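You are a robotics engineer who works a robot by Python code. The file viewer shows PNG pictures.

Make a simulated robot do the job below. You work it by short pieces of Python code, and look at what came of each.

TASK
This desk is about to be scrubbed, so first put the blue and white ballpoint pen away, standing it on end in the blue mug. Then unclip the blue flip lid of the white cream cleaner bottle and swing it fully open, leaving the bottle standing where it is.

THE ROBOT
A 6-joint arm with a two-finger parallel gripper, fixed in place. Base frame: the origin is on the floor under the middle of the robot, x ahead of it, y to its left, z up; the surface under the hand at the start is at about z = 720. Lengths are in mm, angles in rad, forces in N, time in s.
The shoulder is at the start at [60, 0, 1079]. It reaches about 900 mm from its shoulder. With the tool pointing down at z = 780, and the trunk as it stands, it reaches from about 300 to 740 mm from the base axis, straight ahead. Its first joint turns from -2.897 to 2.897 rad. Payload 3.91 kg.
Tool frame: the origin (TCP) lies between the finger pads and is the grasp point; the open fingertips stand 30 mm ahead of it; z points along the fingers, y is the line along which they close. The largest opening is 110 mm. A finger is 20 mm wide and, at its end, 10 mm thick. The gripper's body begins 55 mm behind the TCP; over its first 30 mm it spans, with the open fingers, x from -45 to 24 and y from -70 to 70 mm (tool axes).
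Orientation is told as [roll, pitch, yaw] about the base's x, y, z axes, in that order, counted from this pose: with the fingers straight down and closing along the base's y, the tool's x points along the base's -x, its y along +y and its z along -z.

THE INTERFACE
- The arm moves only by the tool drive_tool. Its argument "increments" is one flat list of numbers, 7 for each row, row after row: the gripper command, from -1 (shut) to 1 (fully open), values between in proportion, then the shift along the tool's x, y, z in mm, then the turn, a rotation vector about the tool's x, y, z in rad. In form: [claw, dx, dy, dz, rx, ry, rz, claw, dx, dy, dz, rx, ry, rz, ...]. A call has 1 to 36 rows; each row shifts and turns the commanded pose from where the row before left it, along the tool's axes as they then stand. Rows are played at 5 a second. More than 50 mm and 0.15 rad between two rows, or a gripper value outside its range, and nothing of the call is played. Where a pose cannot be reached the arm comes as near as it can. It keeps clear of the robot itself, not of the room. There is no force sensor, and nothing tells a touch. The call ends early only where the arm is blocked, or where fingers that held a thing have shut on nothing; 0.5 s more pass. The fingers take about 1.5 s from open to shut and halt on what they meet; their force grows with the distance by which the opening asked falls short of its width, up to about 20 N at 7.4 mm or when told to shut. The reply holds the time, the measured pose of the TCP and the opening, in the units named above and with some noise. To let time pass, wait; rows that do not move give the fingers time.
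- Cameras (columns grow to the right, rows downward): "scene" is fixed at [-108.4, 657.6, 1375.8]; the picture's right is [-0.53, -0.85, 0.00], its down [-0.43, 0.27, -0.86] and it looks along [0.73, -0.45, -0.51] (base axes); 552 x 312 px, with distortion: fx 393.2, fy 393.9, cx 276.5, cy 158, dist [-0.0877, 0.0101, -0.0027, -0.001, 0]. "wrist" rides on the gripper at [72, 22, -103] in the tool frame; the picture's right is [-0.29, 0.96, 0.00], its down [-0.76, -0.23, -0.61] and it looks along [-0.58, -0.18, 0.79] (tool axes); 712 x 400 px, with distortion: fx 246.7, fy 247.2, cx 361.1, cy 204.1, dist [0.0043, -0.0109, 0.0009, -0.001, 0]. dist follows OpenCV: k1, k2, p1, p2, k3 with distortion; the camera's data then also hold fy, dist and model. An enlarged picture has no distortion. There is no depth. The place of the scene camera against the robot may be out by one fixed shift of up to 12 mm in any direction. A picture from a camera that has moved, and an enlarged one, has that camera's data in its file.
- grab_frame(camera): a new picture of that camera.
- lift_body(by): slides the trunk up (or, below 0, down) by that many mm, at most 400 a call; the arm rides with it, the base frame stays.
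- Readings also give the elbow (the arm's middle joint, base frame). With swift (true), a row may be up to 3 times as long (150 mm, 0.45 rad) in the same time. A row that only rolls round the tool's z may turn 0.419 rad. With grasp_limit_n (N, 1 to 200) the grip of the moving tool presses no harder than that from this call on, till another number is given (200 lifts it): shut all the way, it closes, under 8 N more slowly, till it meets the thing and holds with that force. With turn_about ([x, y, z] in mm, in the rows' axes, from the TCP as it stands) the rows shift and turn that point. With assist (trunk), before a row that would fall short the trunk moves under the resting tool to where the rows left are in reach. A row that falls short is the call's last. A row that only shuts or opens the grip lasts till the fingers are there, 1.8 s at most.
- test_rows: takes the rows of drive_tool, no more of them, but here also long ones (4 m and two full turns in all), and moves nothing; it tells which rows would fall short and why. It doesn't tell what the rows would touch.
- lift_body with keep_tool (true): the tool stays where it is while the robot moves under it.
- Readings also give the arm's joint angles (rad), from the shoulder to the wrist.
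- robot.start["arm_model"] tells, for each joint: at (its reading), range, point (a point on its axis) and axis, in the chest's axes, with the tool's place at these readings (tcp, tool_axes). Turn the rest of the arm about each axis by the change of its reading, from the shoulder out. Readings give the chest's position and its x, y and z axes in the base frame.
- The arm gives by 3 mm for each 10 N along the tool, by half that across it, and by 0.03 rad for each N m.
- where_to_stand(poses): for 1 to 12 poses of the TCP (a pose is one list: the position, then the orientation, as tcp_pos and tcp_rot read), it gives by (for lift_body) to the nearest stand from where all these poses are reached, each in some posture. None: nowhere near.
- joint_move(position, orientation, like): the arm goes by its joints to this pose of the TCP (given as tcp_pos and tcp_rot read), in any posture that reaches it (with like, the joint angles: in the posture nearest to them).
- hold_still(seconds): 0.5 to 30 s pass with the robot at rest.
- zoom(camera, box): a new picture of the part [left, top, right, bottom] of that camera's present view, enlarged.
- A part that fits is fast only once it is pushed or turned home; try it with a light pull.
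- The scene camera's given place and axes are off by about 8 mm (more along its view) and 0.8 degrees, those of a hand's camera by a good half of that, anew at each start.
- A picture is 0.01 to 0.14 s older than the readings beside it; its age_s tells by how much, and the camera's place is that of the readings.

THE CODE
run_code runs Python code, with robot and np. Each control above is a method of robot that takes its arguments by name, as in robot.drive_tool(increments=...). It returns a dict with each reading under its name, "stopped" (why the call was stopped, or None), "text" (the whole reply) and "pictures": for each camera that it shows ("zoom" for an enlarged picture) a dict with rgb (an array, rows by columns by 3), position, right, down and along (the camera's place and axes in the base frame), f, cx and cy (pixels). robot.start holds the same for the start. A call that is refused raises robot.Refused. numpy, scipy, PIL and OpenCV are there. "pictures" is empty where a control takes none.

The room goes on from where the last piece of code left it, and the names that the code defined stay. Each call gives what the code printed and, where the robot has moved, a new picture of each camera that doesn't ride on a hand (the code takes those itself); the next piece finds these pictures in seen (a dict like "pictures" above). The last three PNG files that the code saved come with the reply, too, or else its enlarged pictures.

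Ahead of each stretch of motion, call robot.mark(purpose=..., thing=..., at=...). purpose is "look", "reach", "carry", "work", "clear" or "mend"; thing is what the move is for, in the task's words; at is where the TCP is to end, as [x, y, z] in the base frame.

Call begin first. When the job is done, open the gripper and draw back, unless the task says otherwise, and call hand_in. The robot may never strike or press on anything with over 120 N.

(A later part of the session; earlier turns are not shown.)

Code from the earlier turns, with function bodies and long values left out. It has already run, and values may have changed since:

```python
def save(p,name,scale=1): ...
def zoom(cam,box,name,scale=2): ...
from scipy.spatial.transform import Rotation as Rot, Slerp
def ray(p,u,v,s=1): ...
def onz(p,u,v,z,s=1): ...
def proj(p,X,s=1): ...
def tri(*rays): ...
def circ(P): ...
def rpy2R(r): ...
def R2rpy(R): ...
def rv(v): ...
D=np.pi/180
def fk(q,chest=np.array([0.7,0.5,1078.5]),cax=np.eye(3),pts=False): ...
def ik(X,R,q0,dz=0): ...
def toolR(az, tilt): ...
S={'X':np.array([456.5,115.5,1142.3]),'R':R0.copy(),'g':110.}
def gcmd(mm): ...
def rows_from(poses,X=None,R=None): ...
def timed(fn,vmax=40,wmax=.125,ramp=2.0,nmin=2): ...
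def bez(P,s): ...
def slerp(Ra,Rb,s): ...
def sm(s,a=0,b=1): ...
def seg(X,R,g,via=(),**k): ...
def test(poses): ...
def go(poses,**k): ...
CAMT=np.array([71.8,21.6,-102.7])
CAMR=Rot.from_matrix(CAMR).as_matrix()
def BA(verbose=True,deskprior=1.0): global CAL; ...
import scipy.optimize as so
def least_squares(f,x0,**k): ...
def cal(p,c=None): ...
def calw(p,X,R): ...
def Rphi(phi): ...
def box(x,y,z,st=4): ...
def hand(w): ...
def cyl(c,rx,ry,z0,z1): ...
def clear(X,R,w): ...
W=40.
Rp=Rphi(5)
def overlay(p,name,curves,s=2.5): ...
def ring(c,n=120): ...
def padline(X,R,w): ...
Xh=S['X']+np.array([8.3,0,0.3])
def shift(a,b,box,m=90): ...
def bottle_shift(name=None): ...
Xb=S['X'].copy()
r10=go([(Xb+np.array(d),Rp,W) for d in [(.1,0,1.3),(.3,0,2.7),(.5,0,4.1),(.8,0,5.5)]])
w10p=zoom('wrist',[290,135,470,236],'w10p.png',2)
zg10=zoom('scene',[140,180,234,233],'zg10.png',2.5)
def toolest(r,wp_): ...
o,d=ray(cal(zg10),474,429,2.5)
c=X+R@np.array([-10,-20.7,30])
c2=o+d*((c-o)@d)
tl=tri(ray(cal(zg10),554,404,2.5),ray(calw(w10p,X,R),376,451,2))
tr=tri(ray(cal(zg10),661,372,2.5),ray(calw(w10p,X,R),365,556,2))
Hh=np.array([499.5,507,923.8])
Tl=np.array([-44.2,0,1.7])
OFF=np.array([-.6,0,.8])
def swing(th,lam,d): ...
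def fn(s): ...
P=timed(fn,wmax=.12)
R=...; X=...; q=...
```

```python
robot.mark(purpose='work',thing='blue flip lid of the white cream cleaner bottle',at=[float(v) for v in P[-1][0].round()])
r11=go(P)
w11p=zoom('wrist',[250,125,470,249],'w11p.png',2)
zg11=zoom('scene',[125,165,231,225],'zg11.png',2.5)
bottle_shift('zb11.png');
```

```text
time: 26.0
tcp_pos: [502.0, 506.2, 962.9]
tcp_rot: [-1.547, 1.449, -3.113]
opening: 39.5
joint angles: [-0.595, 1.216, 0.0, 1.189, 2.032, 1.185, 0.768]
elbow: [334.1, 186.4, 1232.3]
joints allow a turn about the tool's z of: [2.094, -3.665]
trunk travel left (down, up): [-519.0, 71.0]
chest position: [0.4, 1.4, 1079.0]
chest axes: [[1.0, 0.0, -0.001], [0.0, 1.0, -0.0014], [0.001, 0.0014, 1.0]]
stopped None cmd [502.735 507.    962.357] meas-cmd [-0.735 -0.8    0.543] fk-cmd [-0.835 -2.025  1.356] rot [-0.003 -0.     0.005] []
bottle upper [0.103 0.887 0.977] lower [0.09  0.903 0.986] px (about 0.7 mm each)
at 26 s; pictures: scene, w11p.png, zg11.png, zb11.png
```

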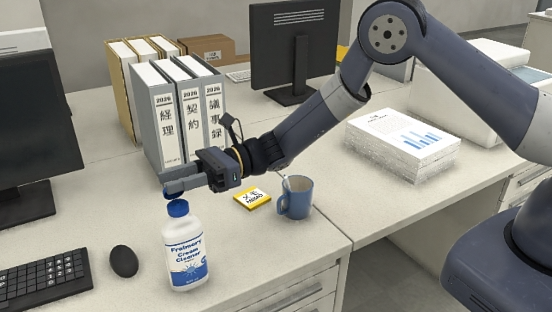

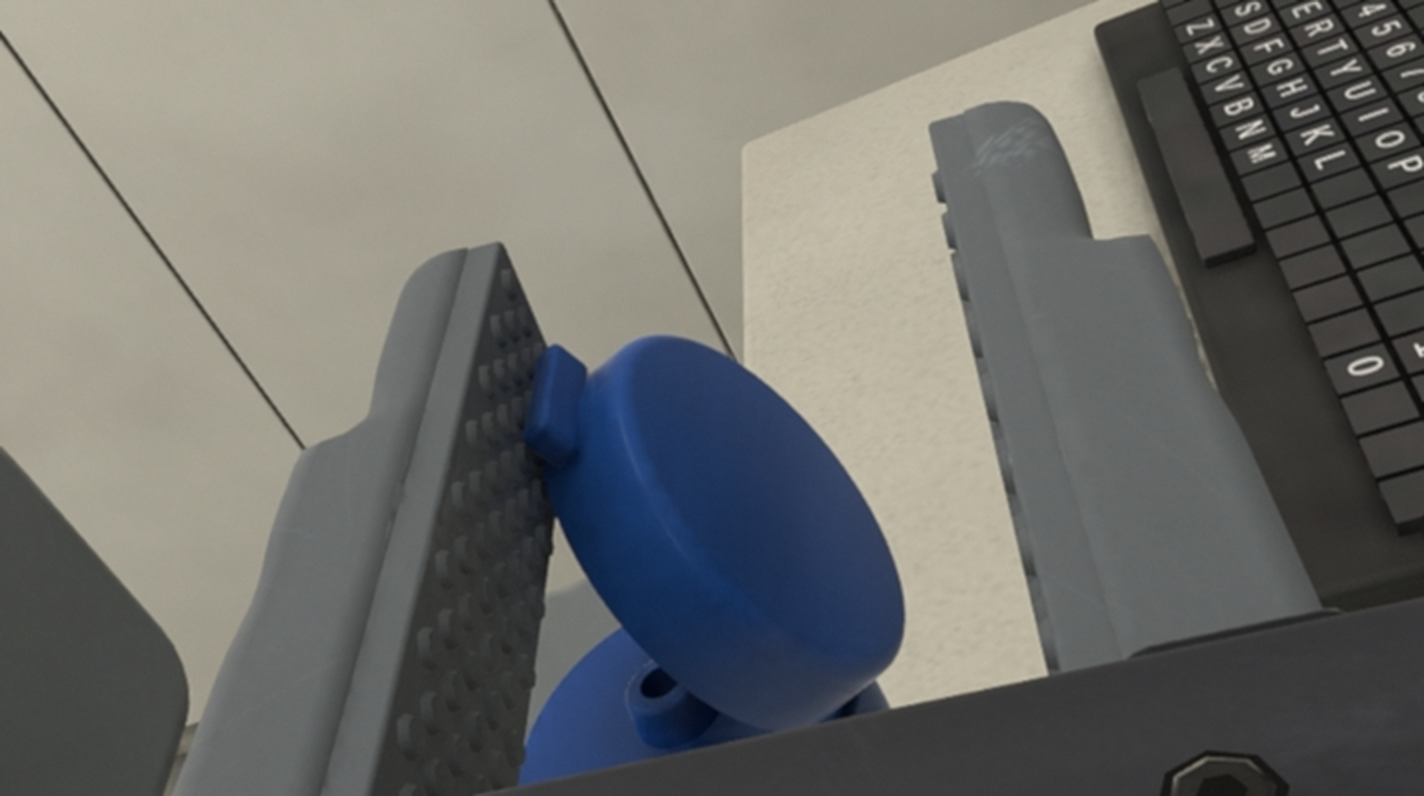

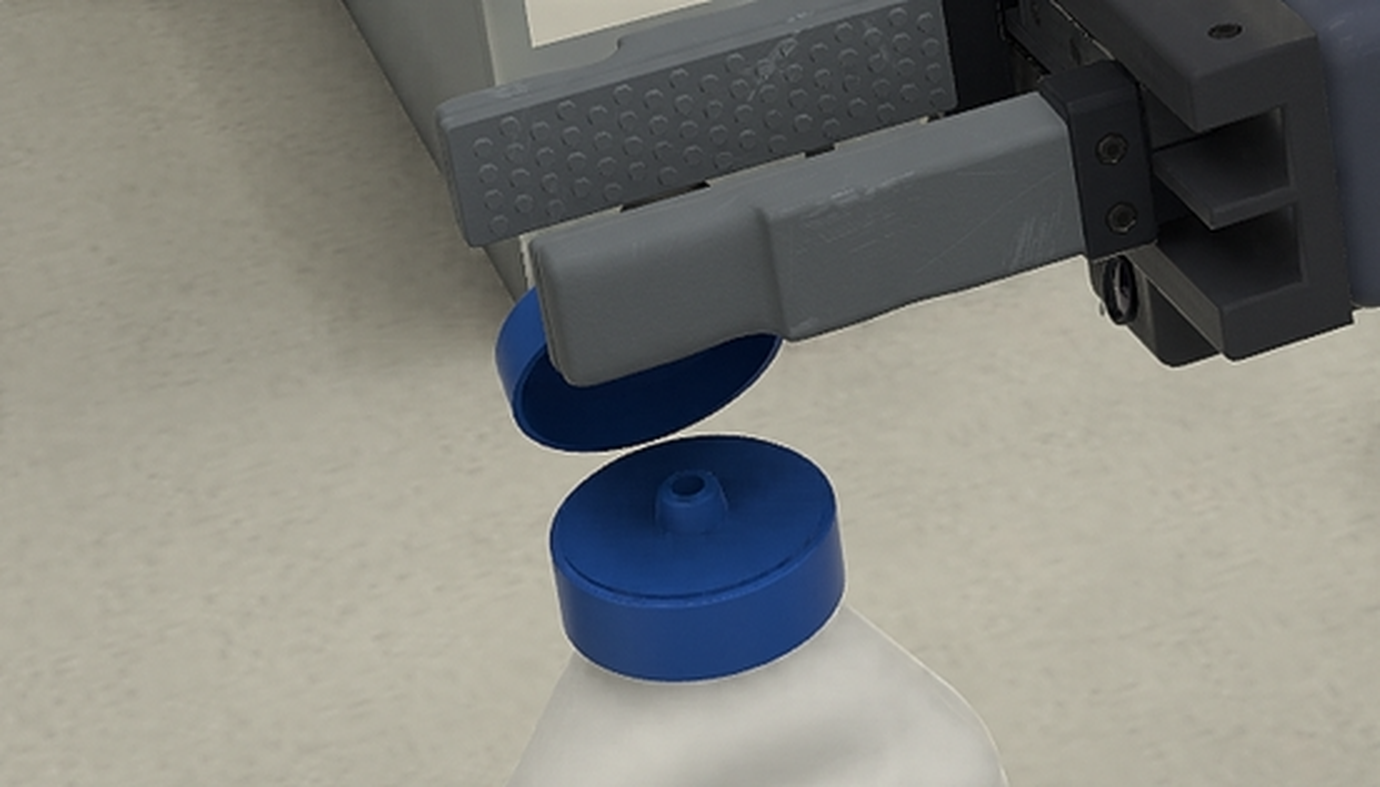

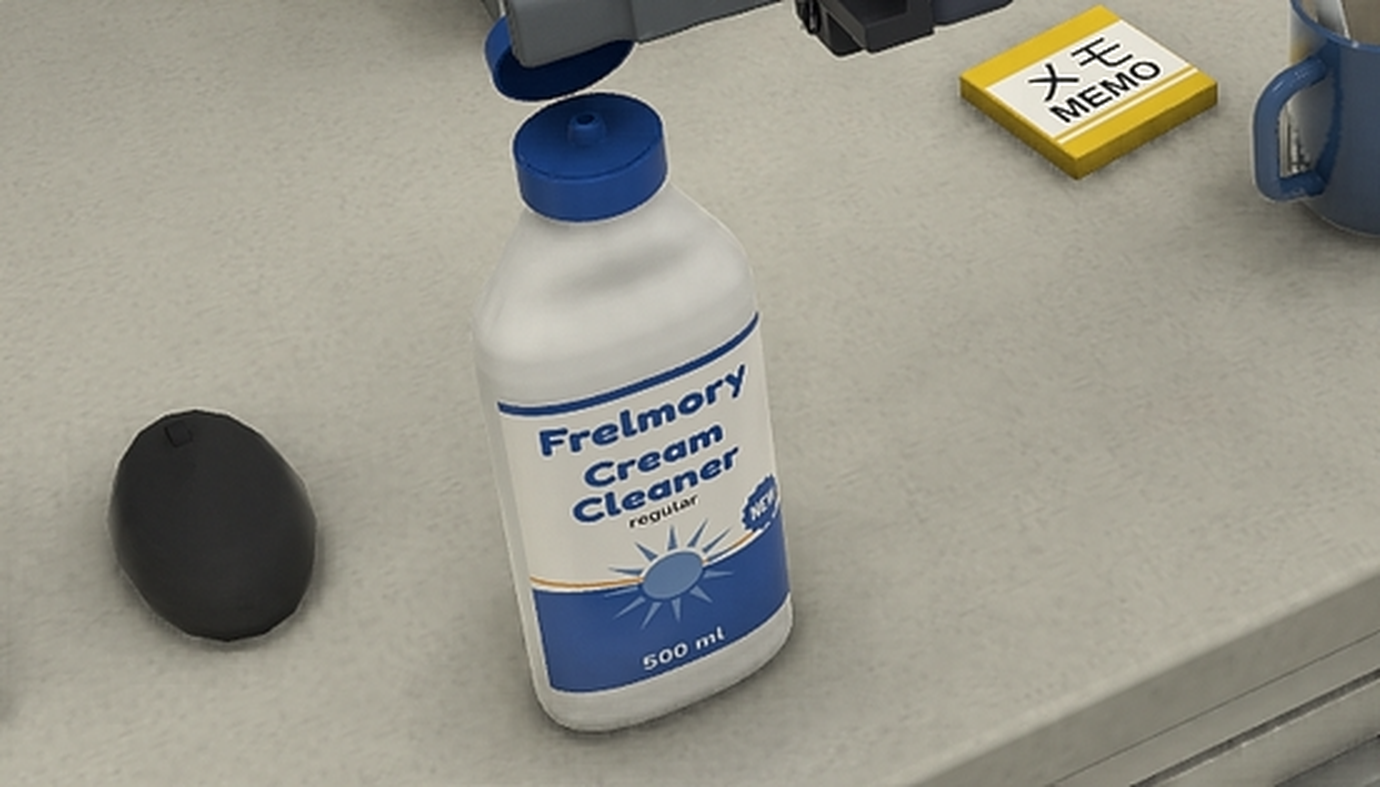

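```python
X,R=toolest(r11,w11p)
o,d=ray(cal(zg11),470,249,2.5);c=X+R@np.array([-10,20.7,30]);c2=o+d*((c-o)@d);print('corner fix',c2-c);X=X+c2-c
cb=circ([onz(cal(zg11),a,b,910.26,2.5) for a,b in [(569,645),(610,671),(670,682),(740,673),(800,647),(838,610)]]);print(cb)
def ony(p,a,b,y,s):
    o,d=ray(p,a,b,s);return o+d*(y-o[1])/d[1]
t1=ony(calw(w11p,X,R),543,353,526.7,2);t2=ony(calw(w11p,X,R),526,438,513.3,2);print(t1,t2,R.T@(t1-X),R.T@(t2-X))
capc=np.array([478.9,520.3,923.8])
def lidpts(P0,H,th): return (P0-H)@rv([0,th*D,0]).T+H
def fitlid(p,L,th0,H=None,tab=None):
    def f(x):
        Hx=np.array([x[1],0,x[2]]) if H is None else H
        uv=proj(cal(p),lidpts(ring(np.r_[capc+[0,0,.1],20],1500),Hx,x[0]),2.5)
        r=[np.linalg.norm(uv-np.array(a),axis=1).min()/2 for a in L]
        if tab is not None: r+=list((lidpts(np.array([455.4,520,925.9]),Hx,x[0])-tab)[[0,2]]/.6)
        return np.r_[r,(x[1]-500)/3,(x[2]-924)/1]
    s=so.least_squares(f,[th0,500.5,924],diff_step=1e-4);return s.x,s.cost
print(fitlid(zg11,[(513,408),(530,437),(580,452),(640,445),(700,420),(750,383),(778,348),(525,370)],65,tab=(t1+t2)/2))
```

```text
corner fix [-0.232 -1.001 -0.053]
(array([479.4  , 520.014]), np.float64(20.62614980246791), np.float64(0.06504812692546767))
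[484.097 526.7   966.832] [483.795 513.3   966.683] [  2.06  -18.588  20.896] [  1.842 -18.92    7.498]
(array([ 67.816, 499.19 , 925.261]), np.float64(5.005450114252362))
at 26 s; pictures: none, as the robot has not moved
```

```python
Hh=np.array([500.3,507,924.8]);Tl=np.array([-44.9,0,.7])
print(swing(66.5,30.5,11.5)[0],S['X'])
def lam(th): return min(30.5,165-th)
P=timed(lambda s:swing(66.5+58.5*s,30.5,11.5-1.0*s),wmax=.12)
robot.mark(purpose='work',thing='blue flip lid of the white cream cleaner bottle',at=[float(v) for v in P[-1][0].round()])
r12=go(P)
w12p=zoom('wrist',[250,125,470,249],'w12p.png',2)
zg12=zoom('scene',[125,165,231,225],'zg12.png',2.5)
bottle_shift('zb12.png');
```

```text
[503.108 507.    961.553] [502.735 507.    962.357]
time: 28.6
tcp_pos: [534.2, 505.6, 941.5]
tcp_rot: [-1.572, 0.426, -3.138]
opening: 39.5
joint angles: [-0.564, 1.311, 0.0, 1.044, 1.988, 1.185, 1.848]
elbow: [350.6, 182.5, 1201.4]
joints allow a turn about the tool's z of: [1.047, -4.712]
trunk travel left (down, up): [-519.0, 71.0]
chest position: [0.6, 1.4, 1079.0]
chest axes: [[1.0, 0.0, -0.0011], [0.0, 1.0, -0.0014], [0.0011, 0.0014, 1.0]]
stopped None cmd [534.983 507.    942.154] meas-cmd [-0.783 -1.4   -0.654] fk-cmd [-1.743 -1.808  0.294] rot [0.001 0.002 0.004] []
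bottle upper [0.103 0.887 0.977] lower [0.089 0.903 0.986] px (about 0.7 mm each)
at 29 s; pictures: scene, w12p.png, zg12.png, zb12.png
```

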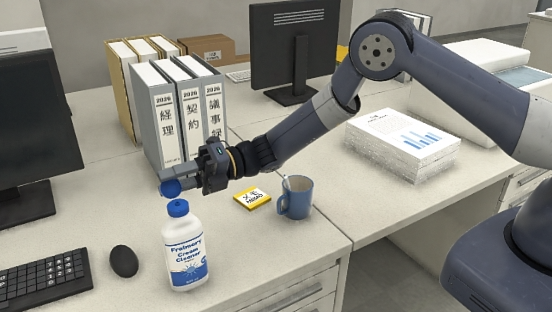

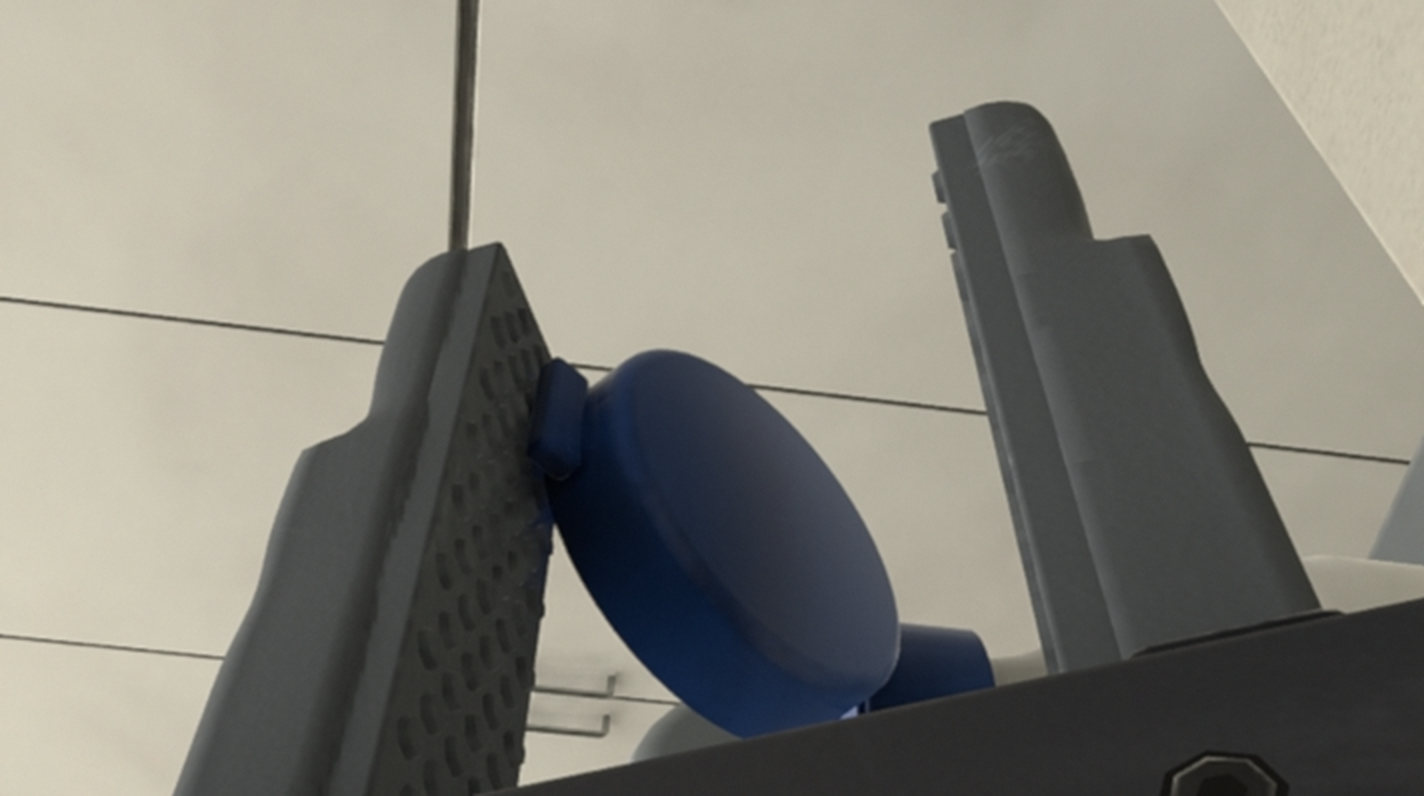

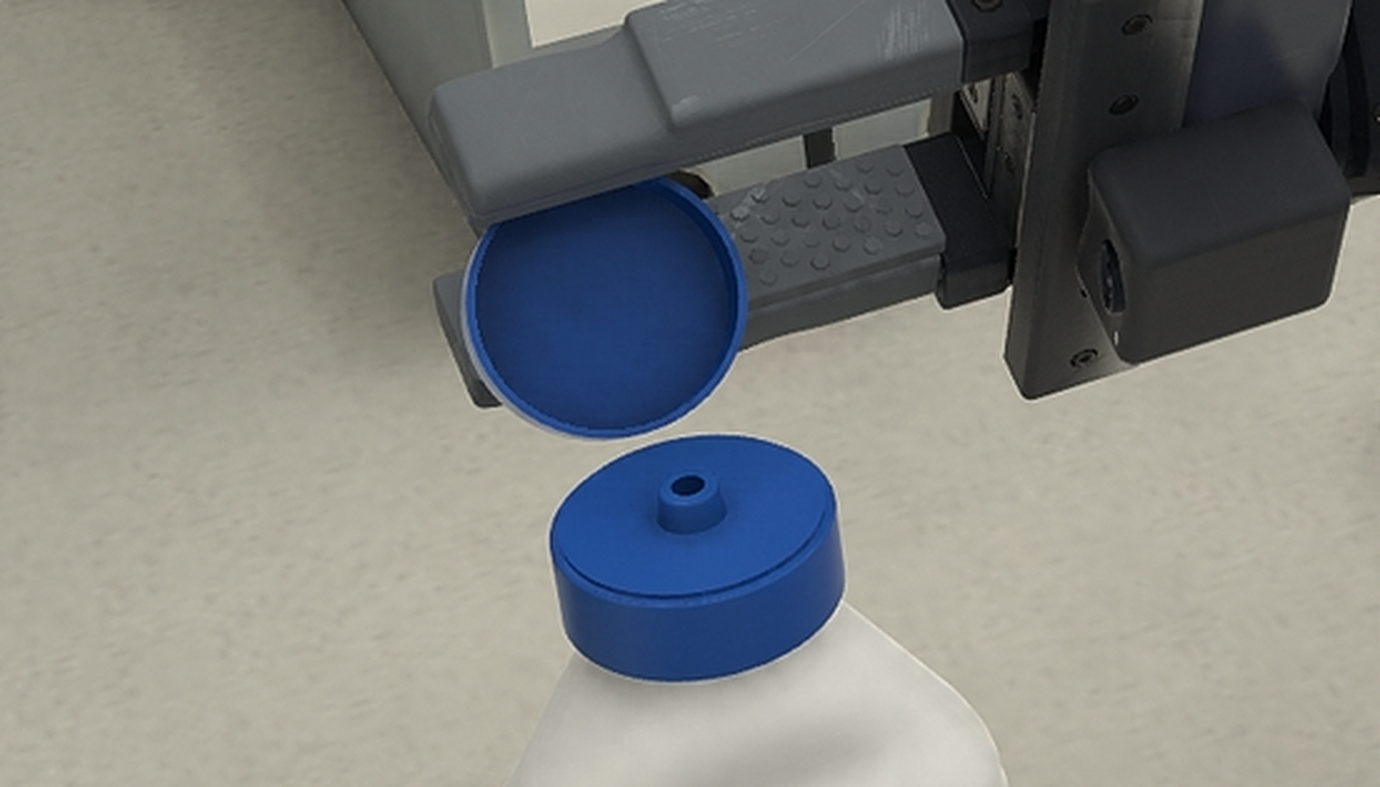

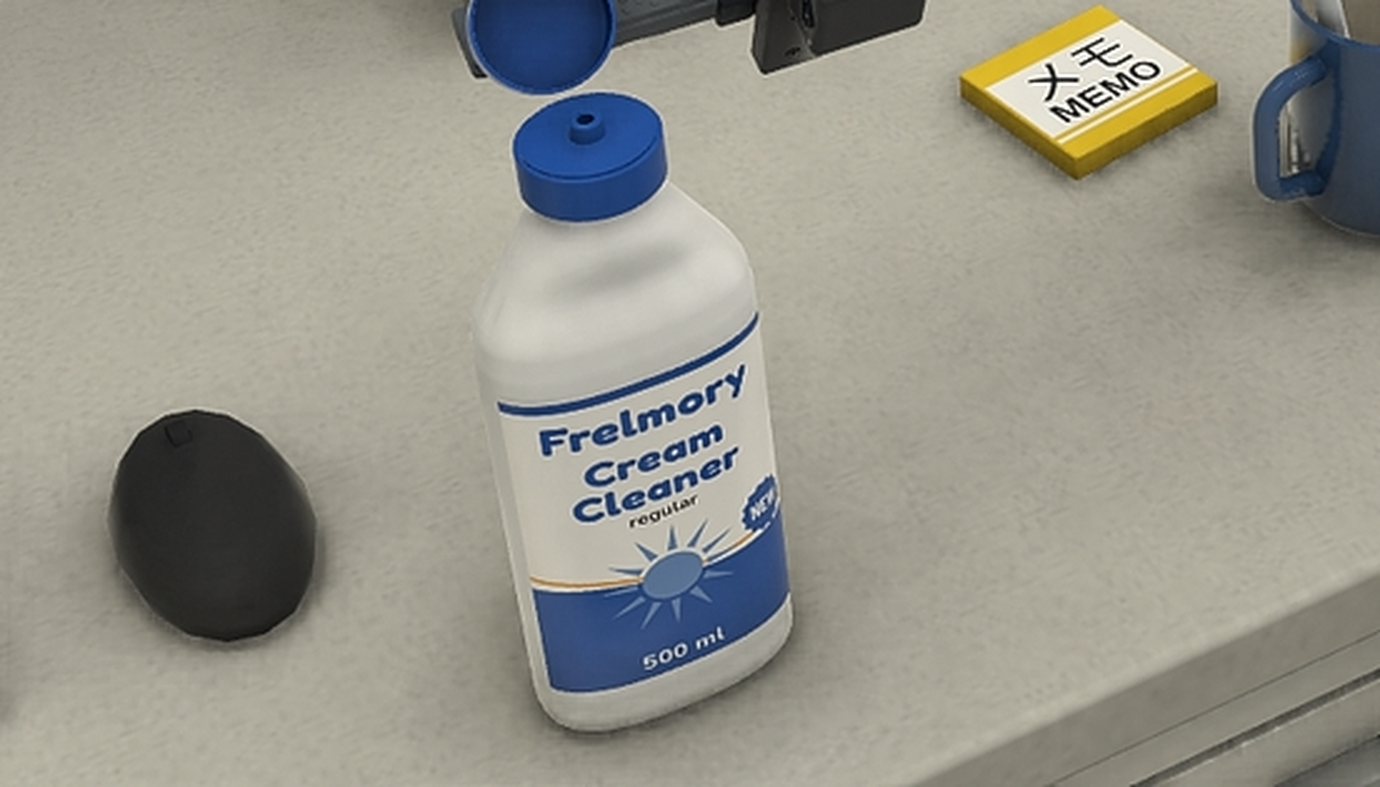

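```python
robot.mark(purpose='work',thing='blue flip lid of the white cream cleaner bottle',at=[float(v) for v in swing(170,5,10)[0].round()])
ref=robot.zoom(camera='scene',box=[95,185,295,298])['pictures']['zoom']
def pose_at(th):
    phi=155.5+(th-125)*.45
    return swing(th,phi-th,10.5)
TH=125
while TH<165:
    nt=TH+10
    PP=[pose_at(TH+5),pose_at(nt)]
    r=robot.drive_tool(increments=rows_from(PP));S['X'],S['R']=PP[-1][0].copy(),PP[-1][1].copy();S['r']=r;TH=nt
    b=robot.zoom(camera='scene',box=[95,185,295,298])['pictures']['zoom']
    sh=shift(ref,b,(204,40,272,92),25);sl=shift(ref,b,(225,225,300,275),25)
    print(TH,r['opening'],np.array(r['tcp_pos'])-S['X'],sh,sl,r['stopped'])
    if np.hypot(*sh[:2])>.15 or np.hypot(*sl[:2])>.15 or r['opening']>39.9 or r['stopped']: break
w13p=zoom('wrist',[250,125,470,249],'w13p.png',2)
zg13=zoom('scene',[125,165,231,225],'zg13.png',2.5)
bottle_shift('zb13.png');
```

```text
135 39.5 [ 0.154 -1.4    0.423] [0.005 0.047 0.999] [-0.003 -0.005  1.   ] None
145 39.5 [-1.291 -0.4    0.633] [-0.001  0.142  0.982] [-0.003 -0.005  1.   ] None
155 41.1 [-0.076 -1.7    4.79 ] [-0.46  -2.609  0.893] [-0.118 -1.077  0.968] None
bottle upper [-0.177 -1.145  0.955] lower [-0.013 -0.175  0.958] px (about 0.7 mm each)
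at 32 s; pictures: scene, w13p.png, zg13.png, zb13.png
```

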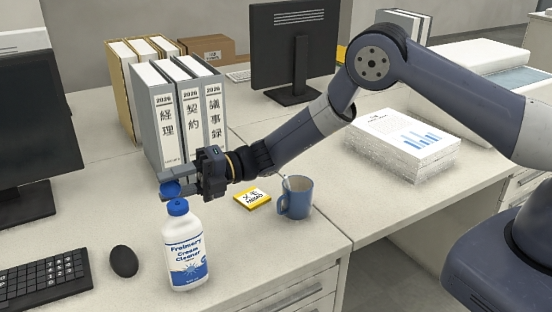

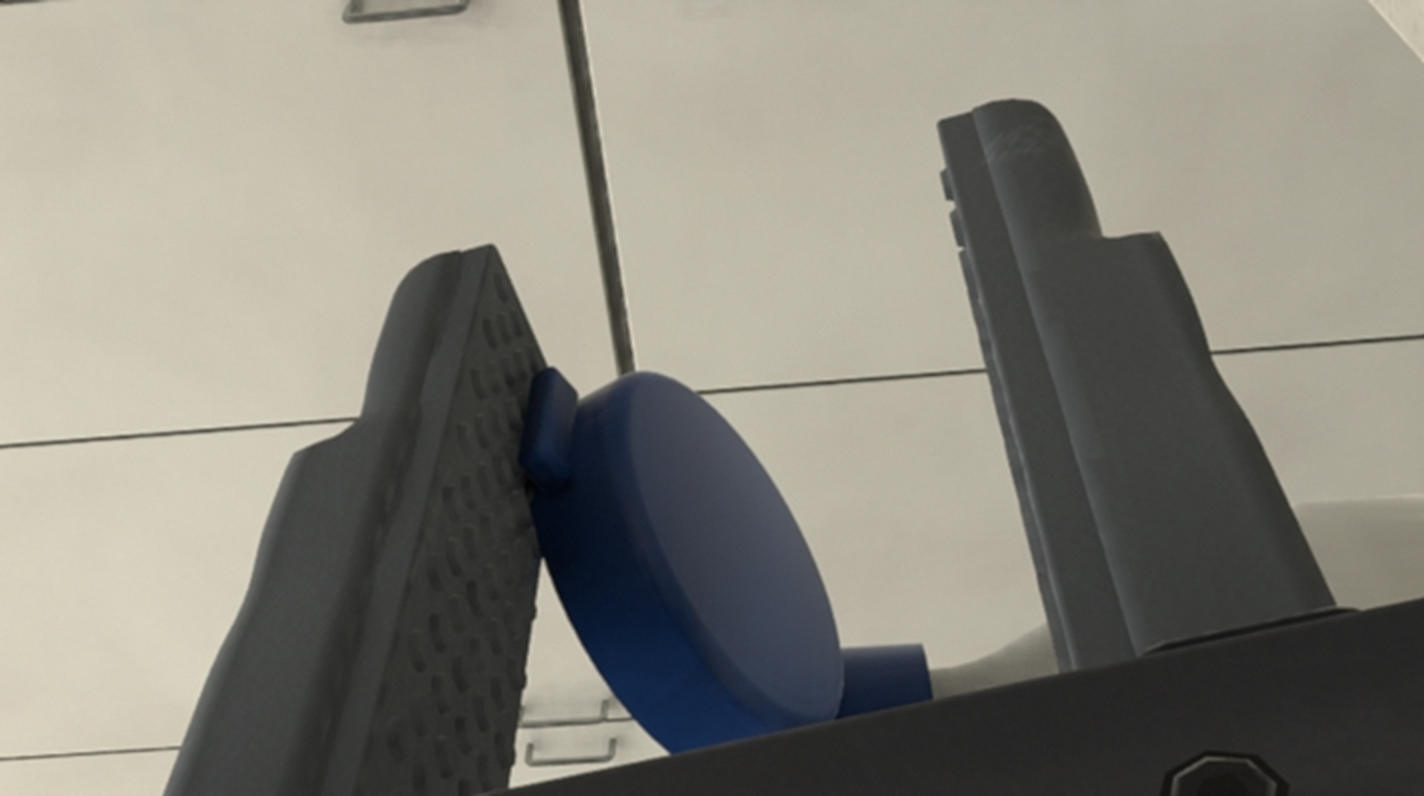

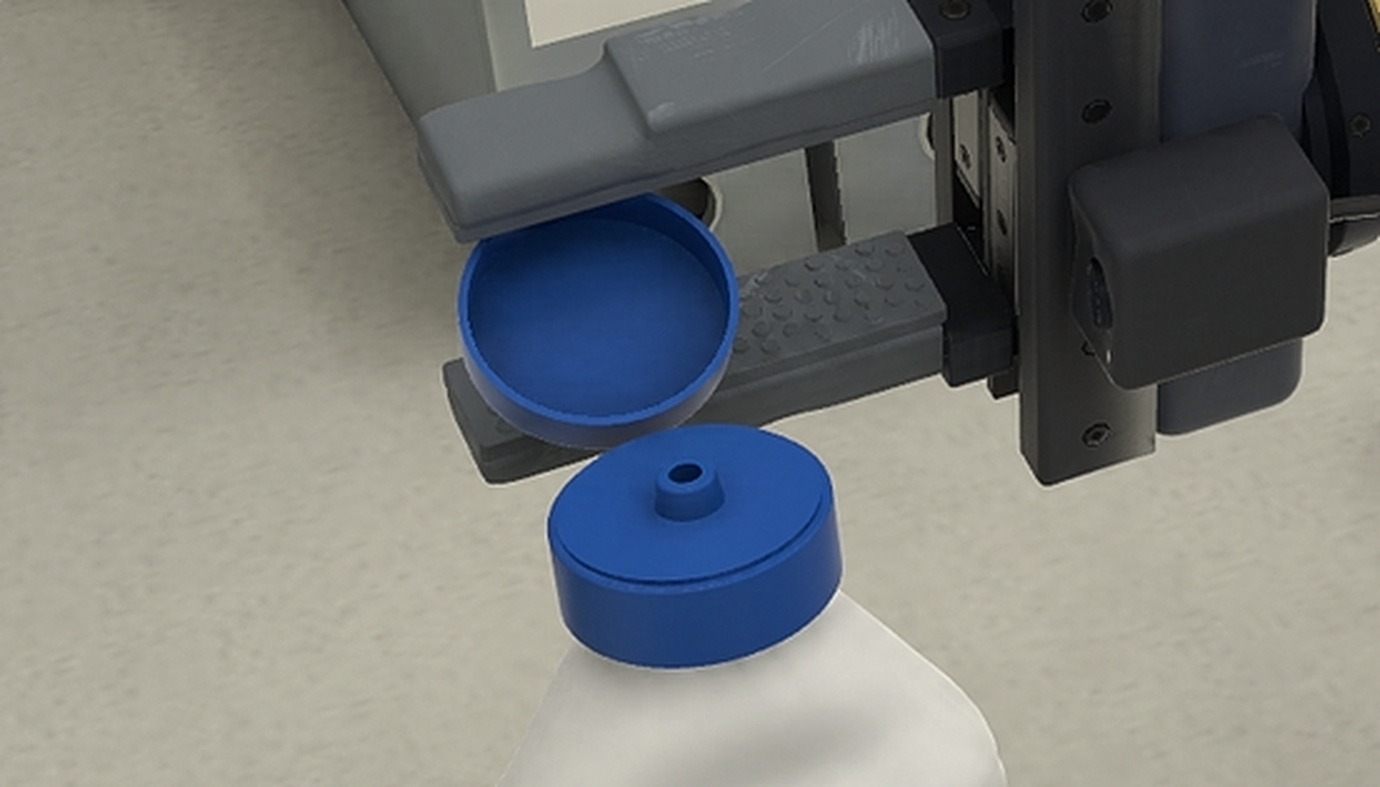

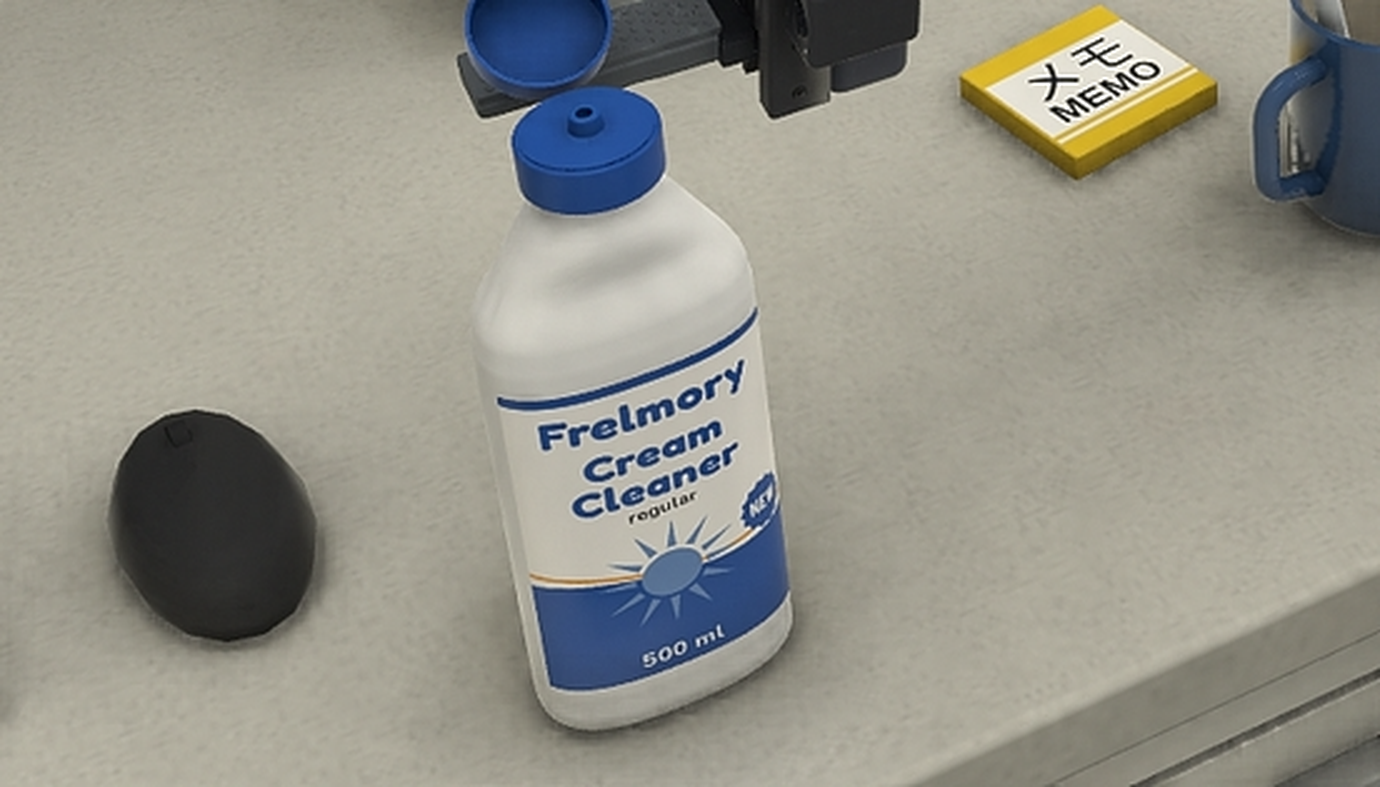

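```python
Xs,Rs_=S['X'].copy(),S['R'].copy()
P=[(Xs+np.array(d),Rs_,g) for d,g in [((-1.3,0,2.5),40),((-2.6,0,5),40),((-3.5,0,8),46),((-3,-3,10),58),((-2,-13,11),72),((-2,-32,13),86),((-4,-58,20),100),((-9,-84,36),110),((-15,-102,56),110),((-19,-110,68),110)]]
for X,R,g in P: print(X,clear(X,R,g))
test(P)
robot.mark(purpose='clear',thing='blue flip lid of the white cream cleaner bottle',at=[float(v) for v in P[-1][0].round()])
r14=go(P)
zg14=zoom('scene',[125,165,231,225],'zg14.png',2.5)
zm14=zoom('scene',[235,150,375,229],'zm14.png',2)
bottle_shift()
zall=zoom('scene',[90,140,370,298],'zall.png',2.5)
```

```text
[543.876 507.    925.31 ] {'mug': 75.2, 'pen': 29.9, 'bottle': 32.2}
[542.576 507.    927.81 ] {'mug': 77.7, 'pen': 32.1, 'bottle': 31.8}
[541.676 507.    930.81 ] {'mug': 80.6, 'pen': 34.8, 'bottle': 33.2}
[542.176 504.    932.81 ] {'mug': 81.4, 'pen': 35.2, 'bottle': 37.1}
[543.176 494.    933.81 ] {'mug': 79.4, 'pen': 33.3, 'bottle': 38.6}
[543.176 475.    935.81 ] {'mug': 77.9, 'pen': 35.0, 'bottle': 40.3}
[541.176 449.    942.81 ] {'mug': 83.7, 'pen': 42.4, 'bottle': 46.2}
[536.176 423.    958.81 ] {'mug': 100.3, 'pen': 59.3, 'bottle': 57.4}
[530.176 405.    978.81 ] {'mug': 116.9, 'pen': 74.2, 'bottle': 72.3}
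[526.176 397.    990.81 ] {'mug': 124.3, 'pen': 79.4, 'bottle': 81.3}
10 rows: every row is in reach
time: 34.1
tcp_pos: [525.2, 395.3, 992.1]
tcp_rot: [-1.567, 0.193, 3.142]
opening: 109.9
joint angles: [-0.387, 1.098, 0.0, 1.353, 1.874, 1.323, 2.03]
elbow: [346.3, 116.1, 1274.6]
joints allow a turn about the tool's z of: [0.873, -4.887]
trunk travel left (down, up): [-519.0, 71.0]
chest position: [0.5, 1.0, 1079.0]
chest axes: [[1.0, 0.0, -0.001], [0.0, 1.0, -0.0011], [0.001, 0.0011, 1.0]]
stopped None cmd [526.176 397.    990.81 ] meas-cmd [-0.976 -1.7    1.29 ] fk-cmd [-1.551 -2.735  1.328] rot [-0.004 -0.001 -0.   ] []
bottle upper [-0.041  0.829  0.978] lower [-0.046  0.849  0.985] px (about 0.7 mm each)
at 34 s; pictures: scene, zg14.png, zm14.png, zall.png
```

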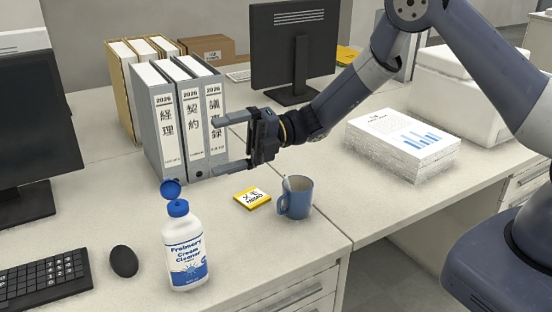

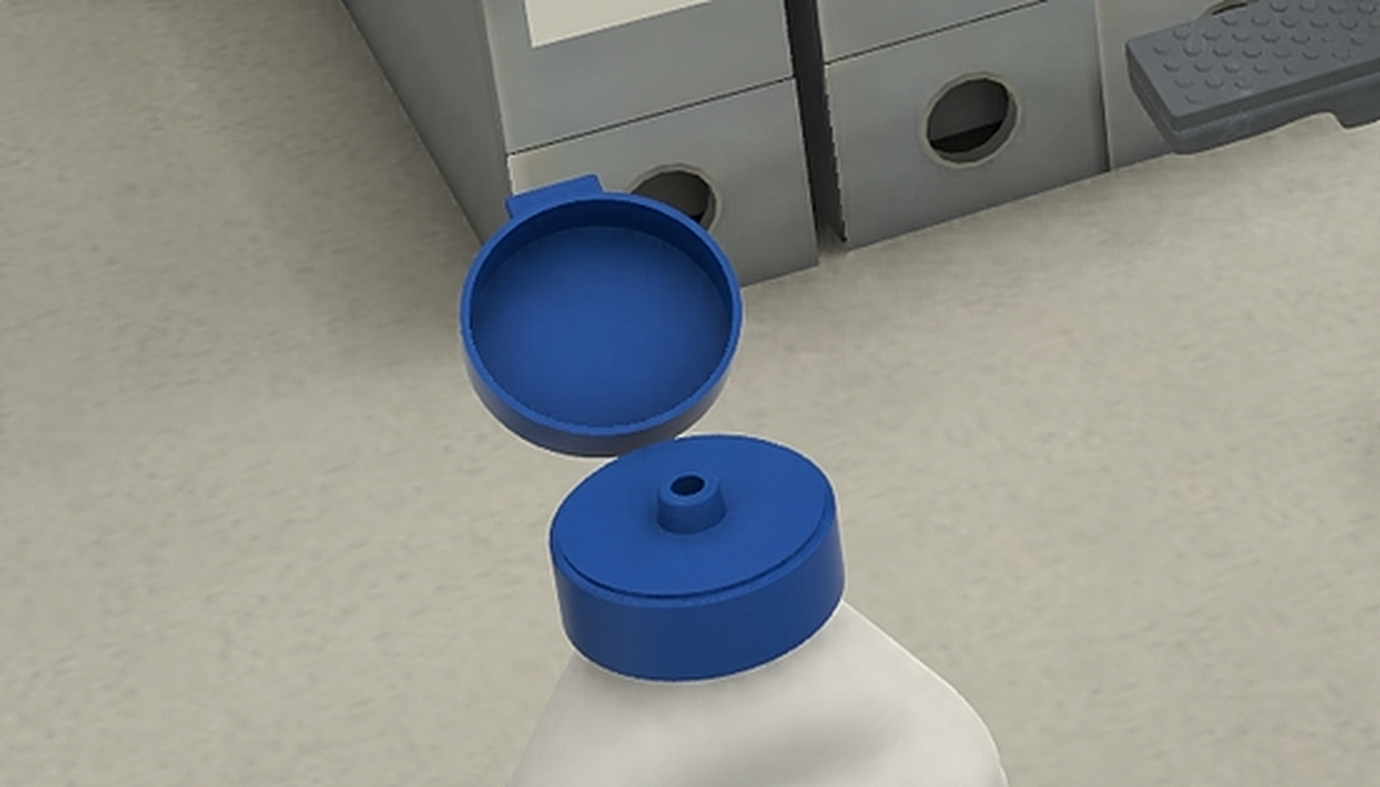

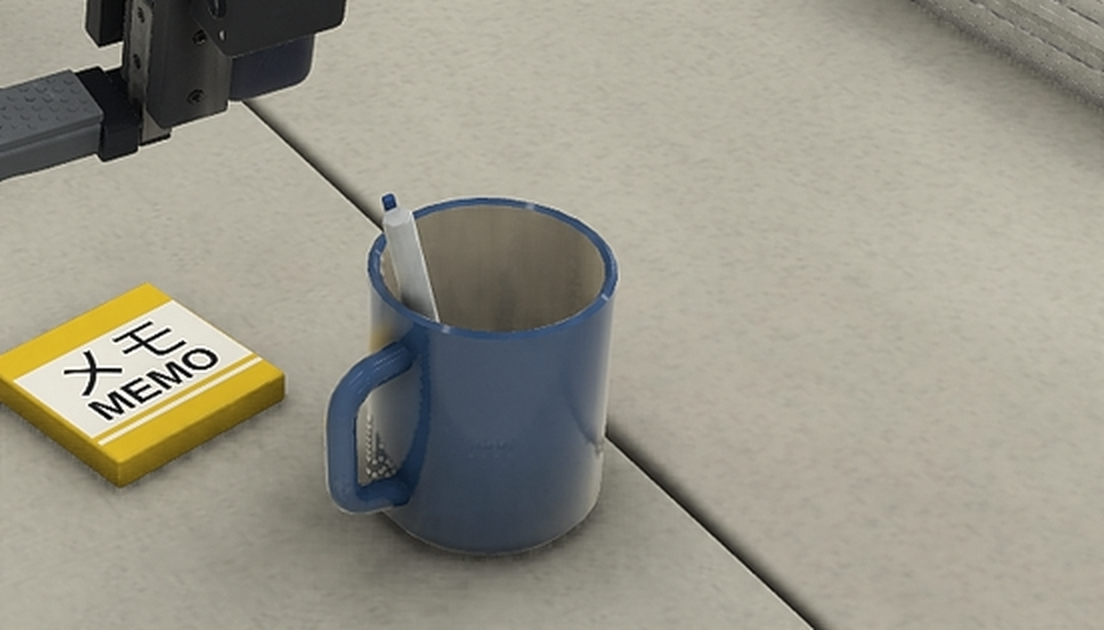

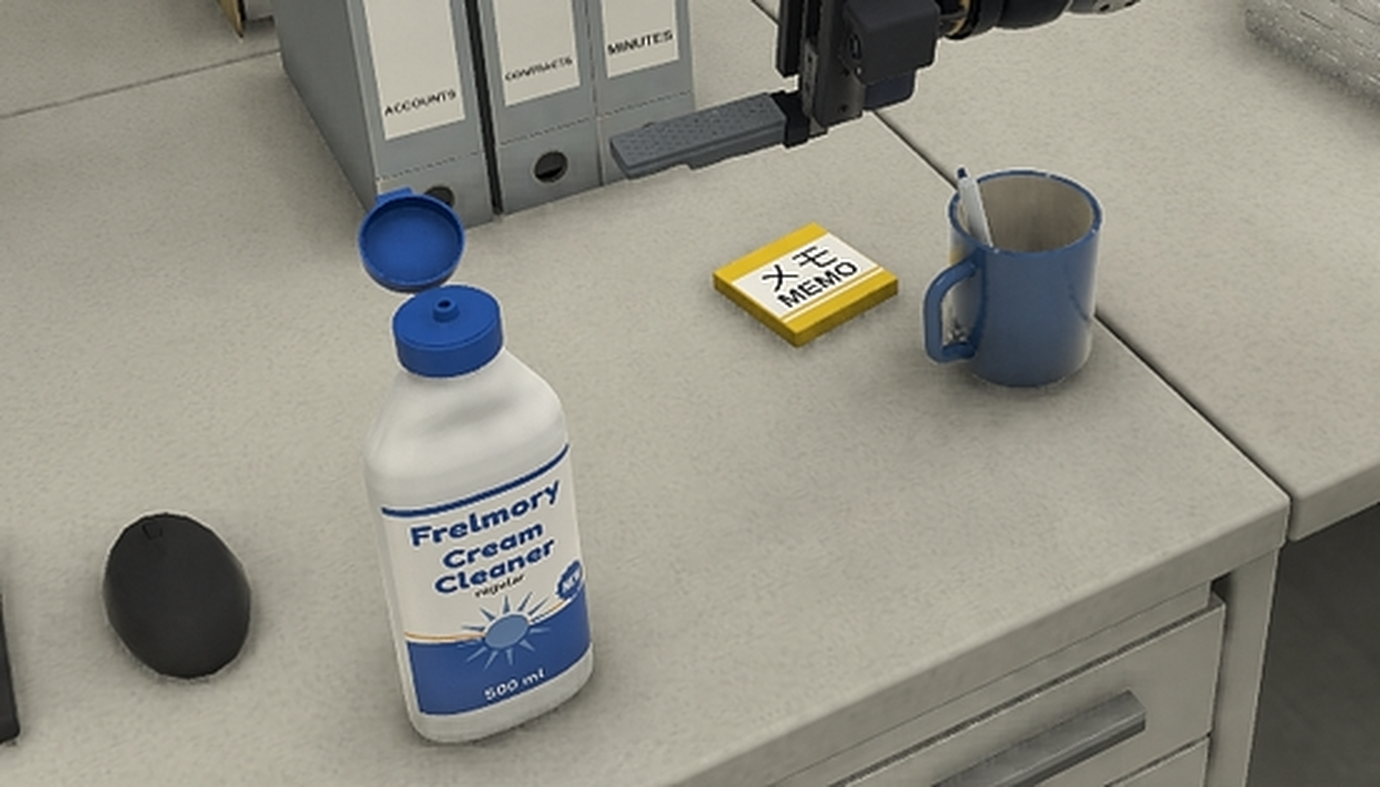

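```python
robot.hold_still(seconds=2)
zg15=robot.zoom(camera='scene',box=[125,165,231,225])['pictures']['zoom'];zm15=zoom('scene',[235,150,375,229],'zm15.png',1)
print('lid',shift(zg14,zg15,(180,65,302,185),20),'pen',shift(zm14,zm15,(185,92,225,160),20))
T=ony(cal(zg15),551,186,520.2,2.5);print(T,180-np.degrees(np.arctan2(T[2]-924.8,T[0]-500.3)))
```

```text
lid [-0.002  0.001  0.999] pen [ 0.009 -0.004  1.   ]
[534.944 520.2   948.058] 146.1249089360327
at 36 s; pictures: scene, zm15.png
```

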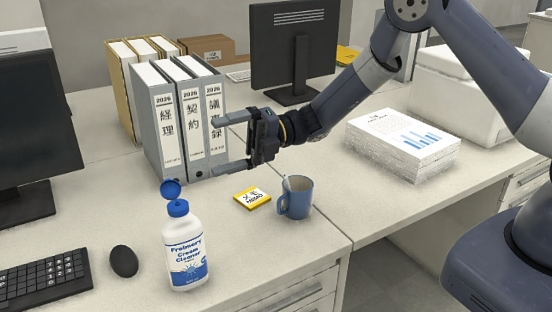

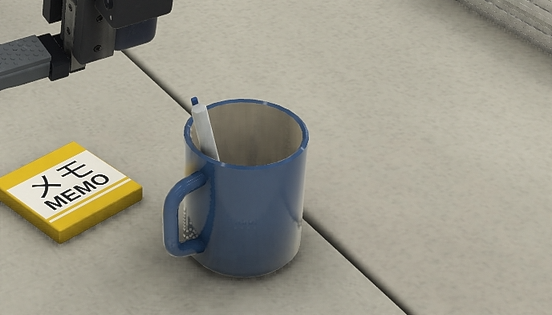

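Request:
hand_in()

```text
Handed in.
```

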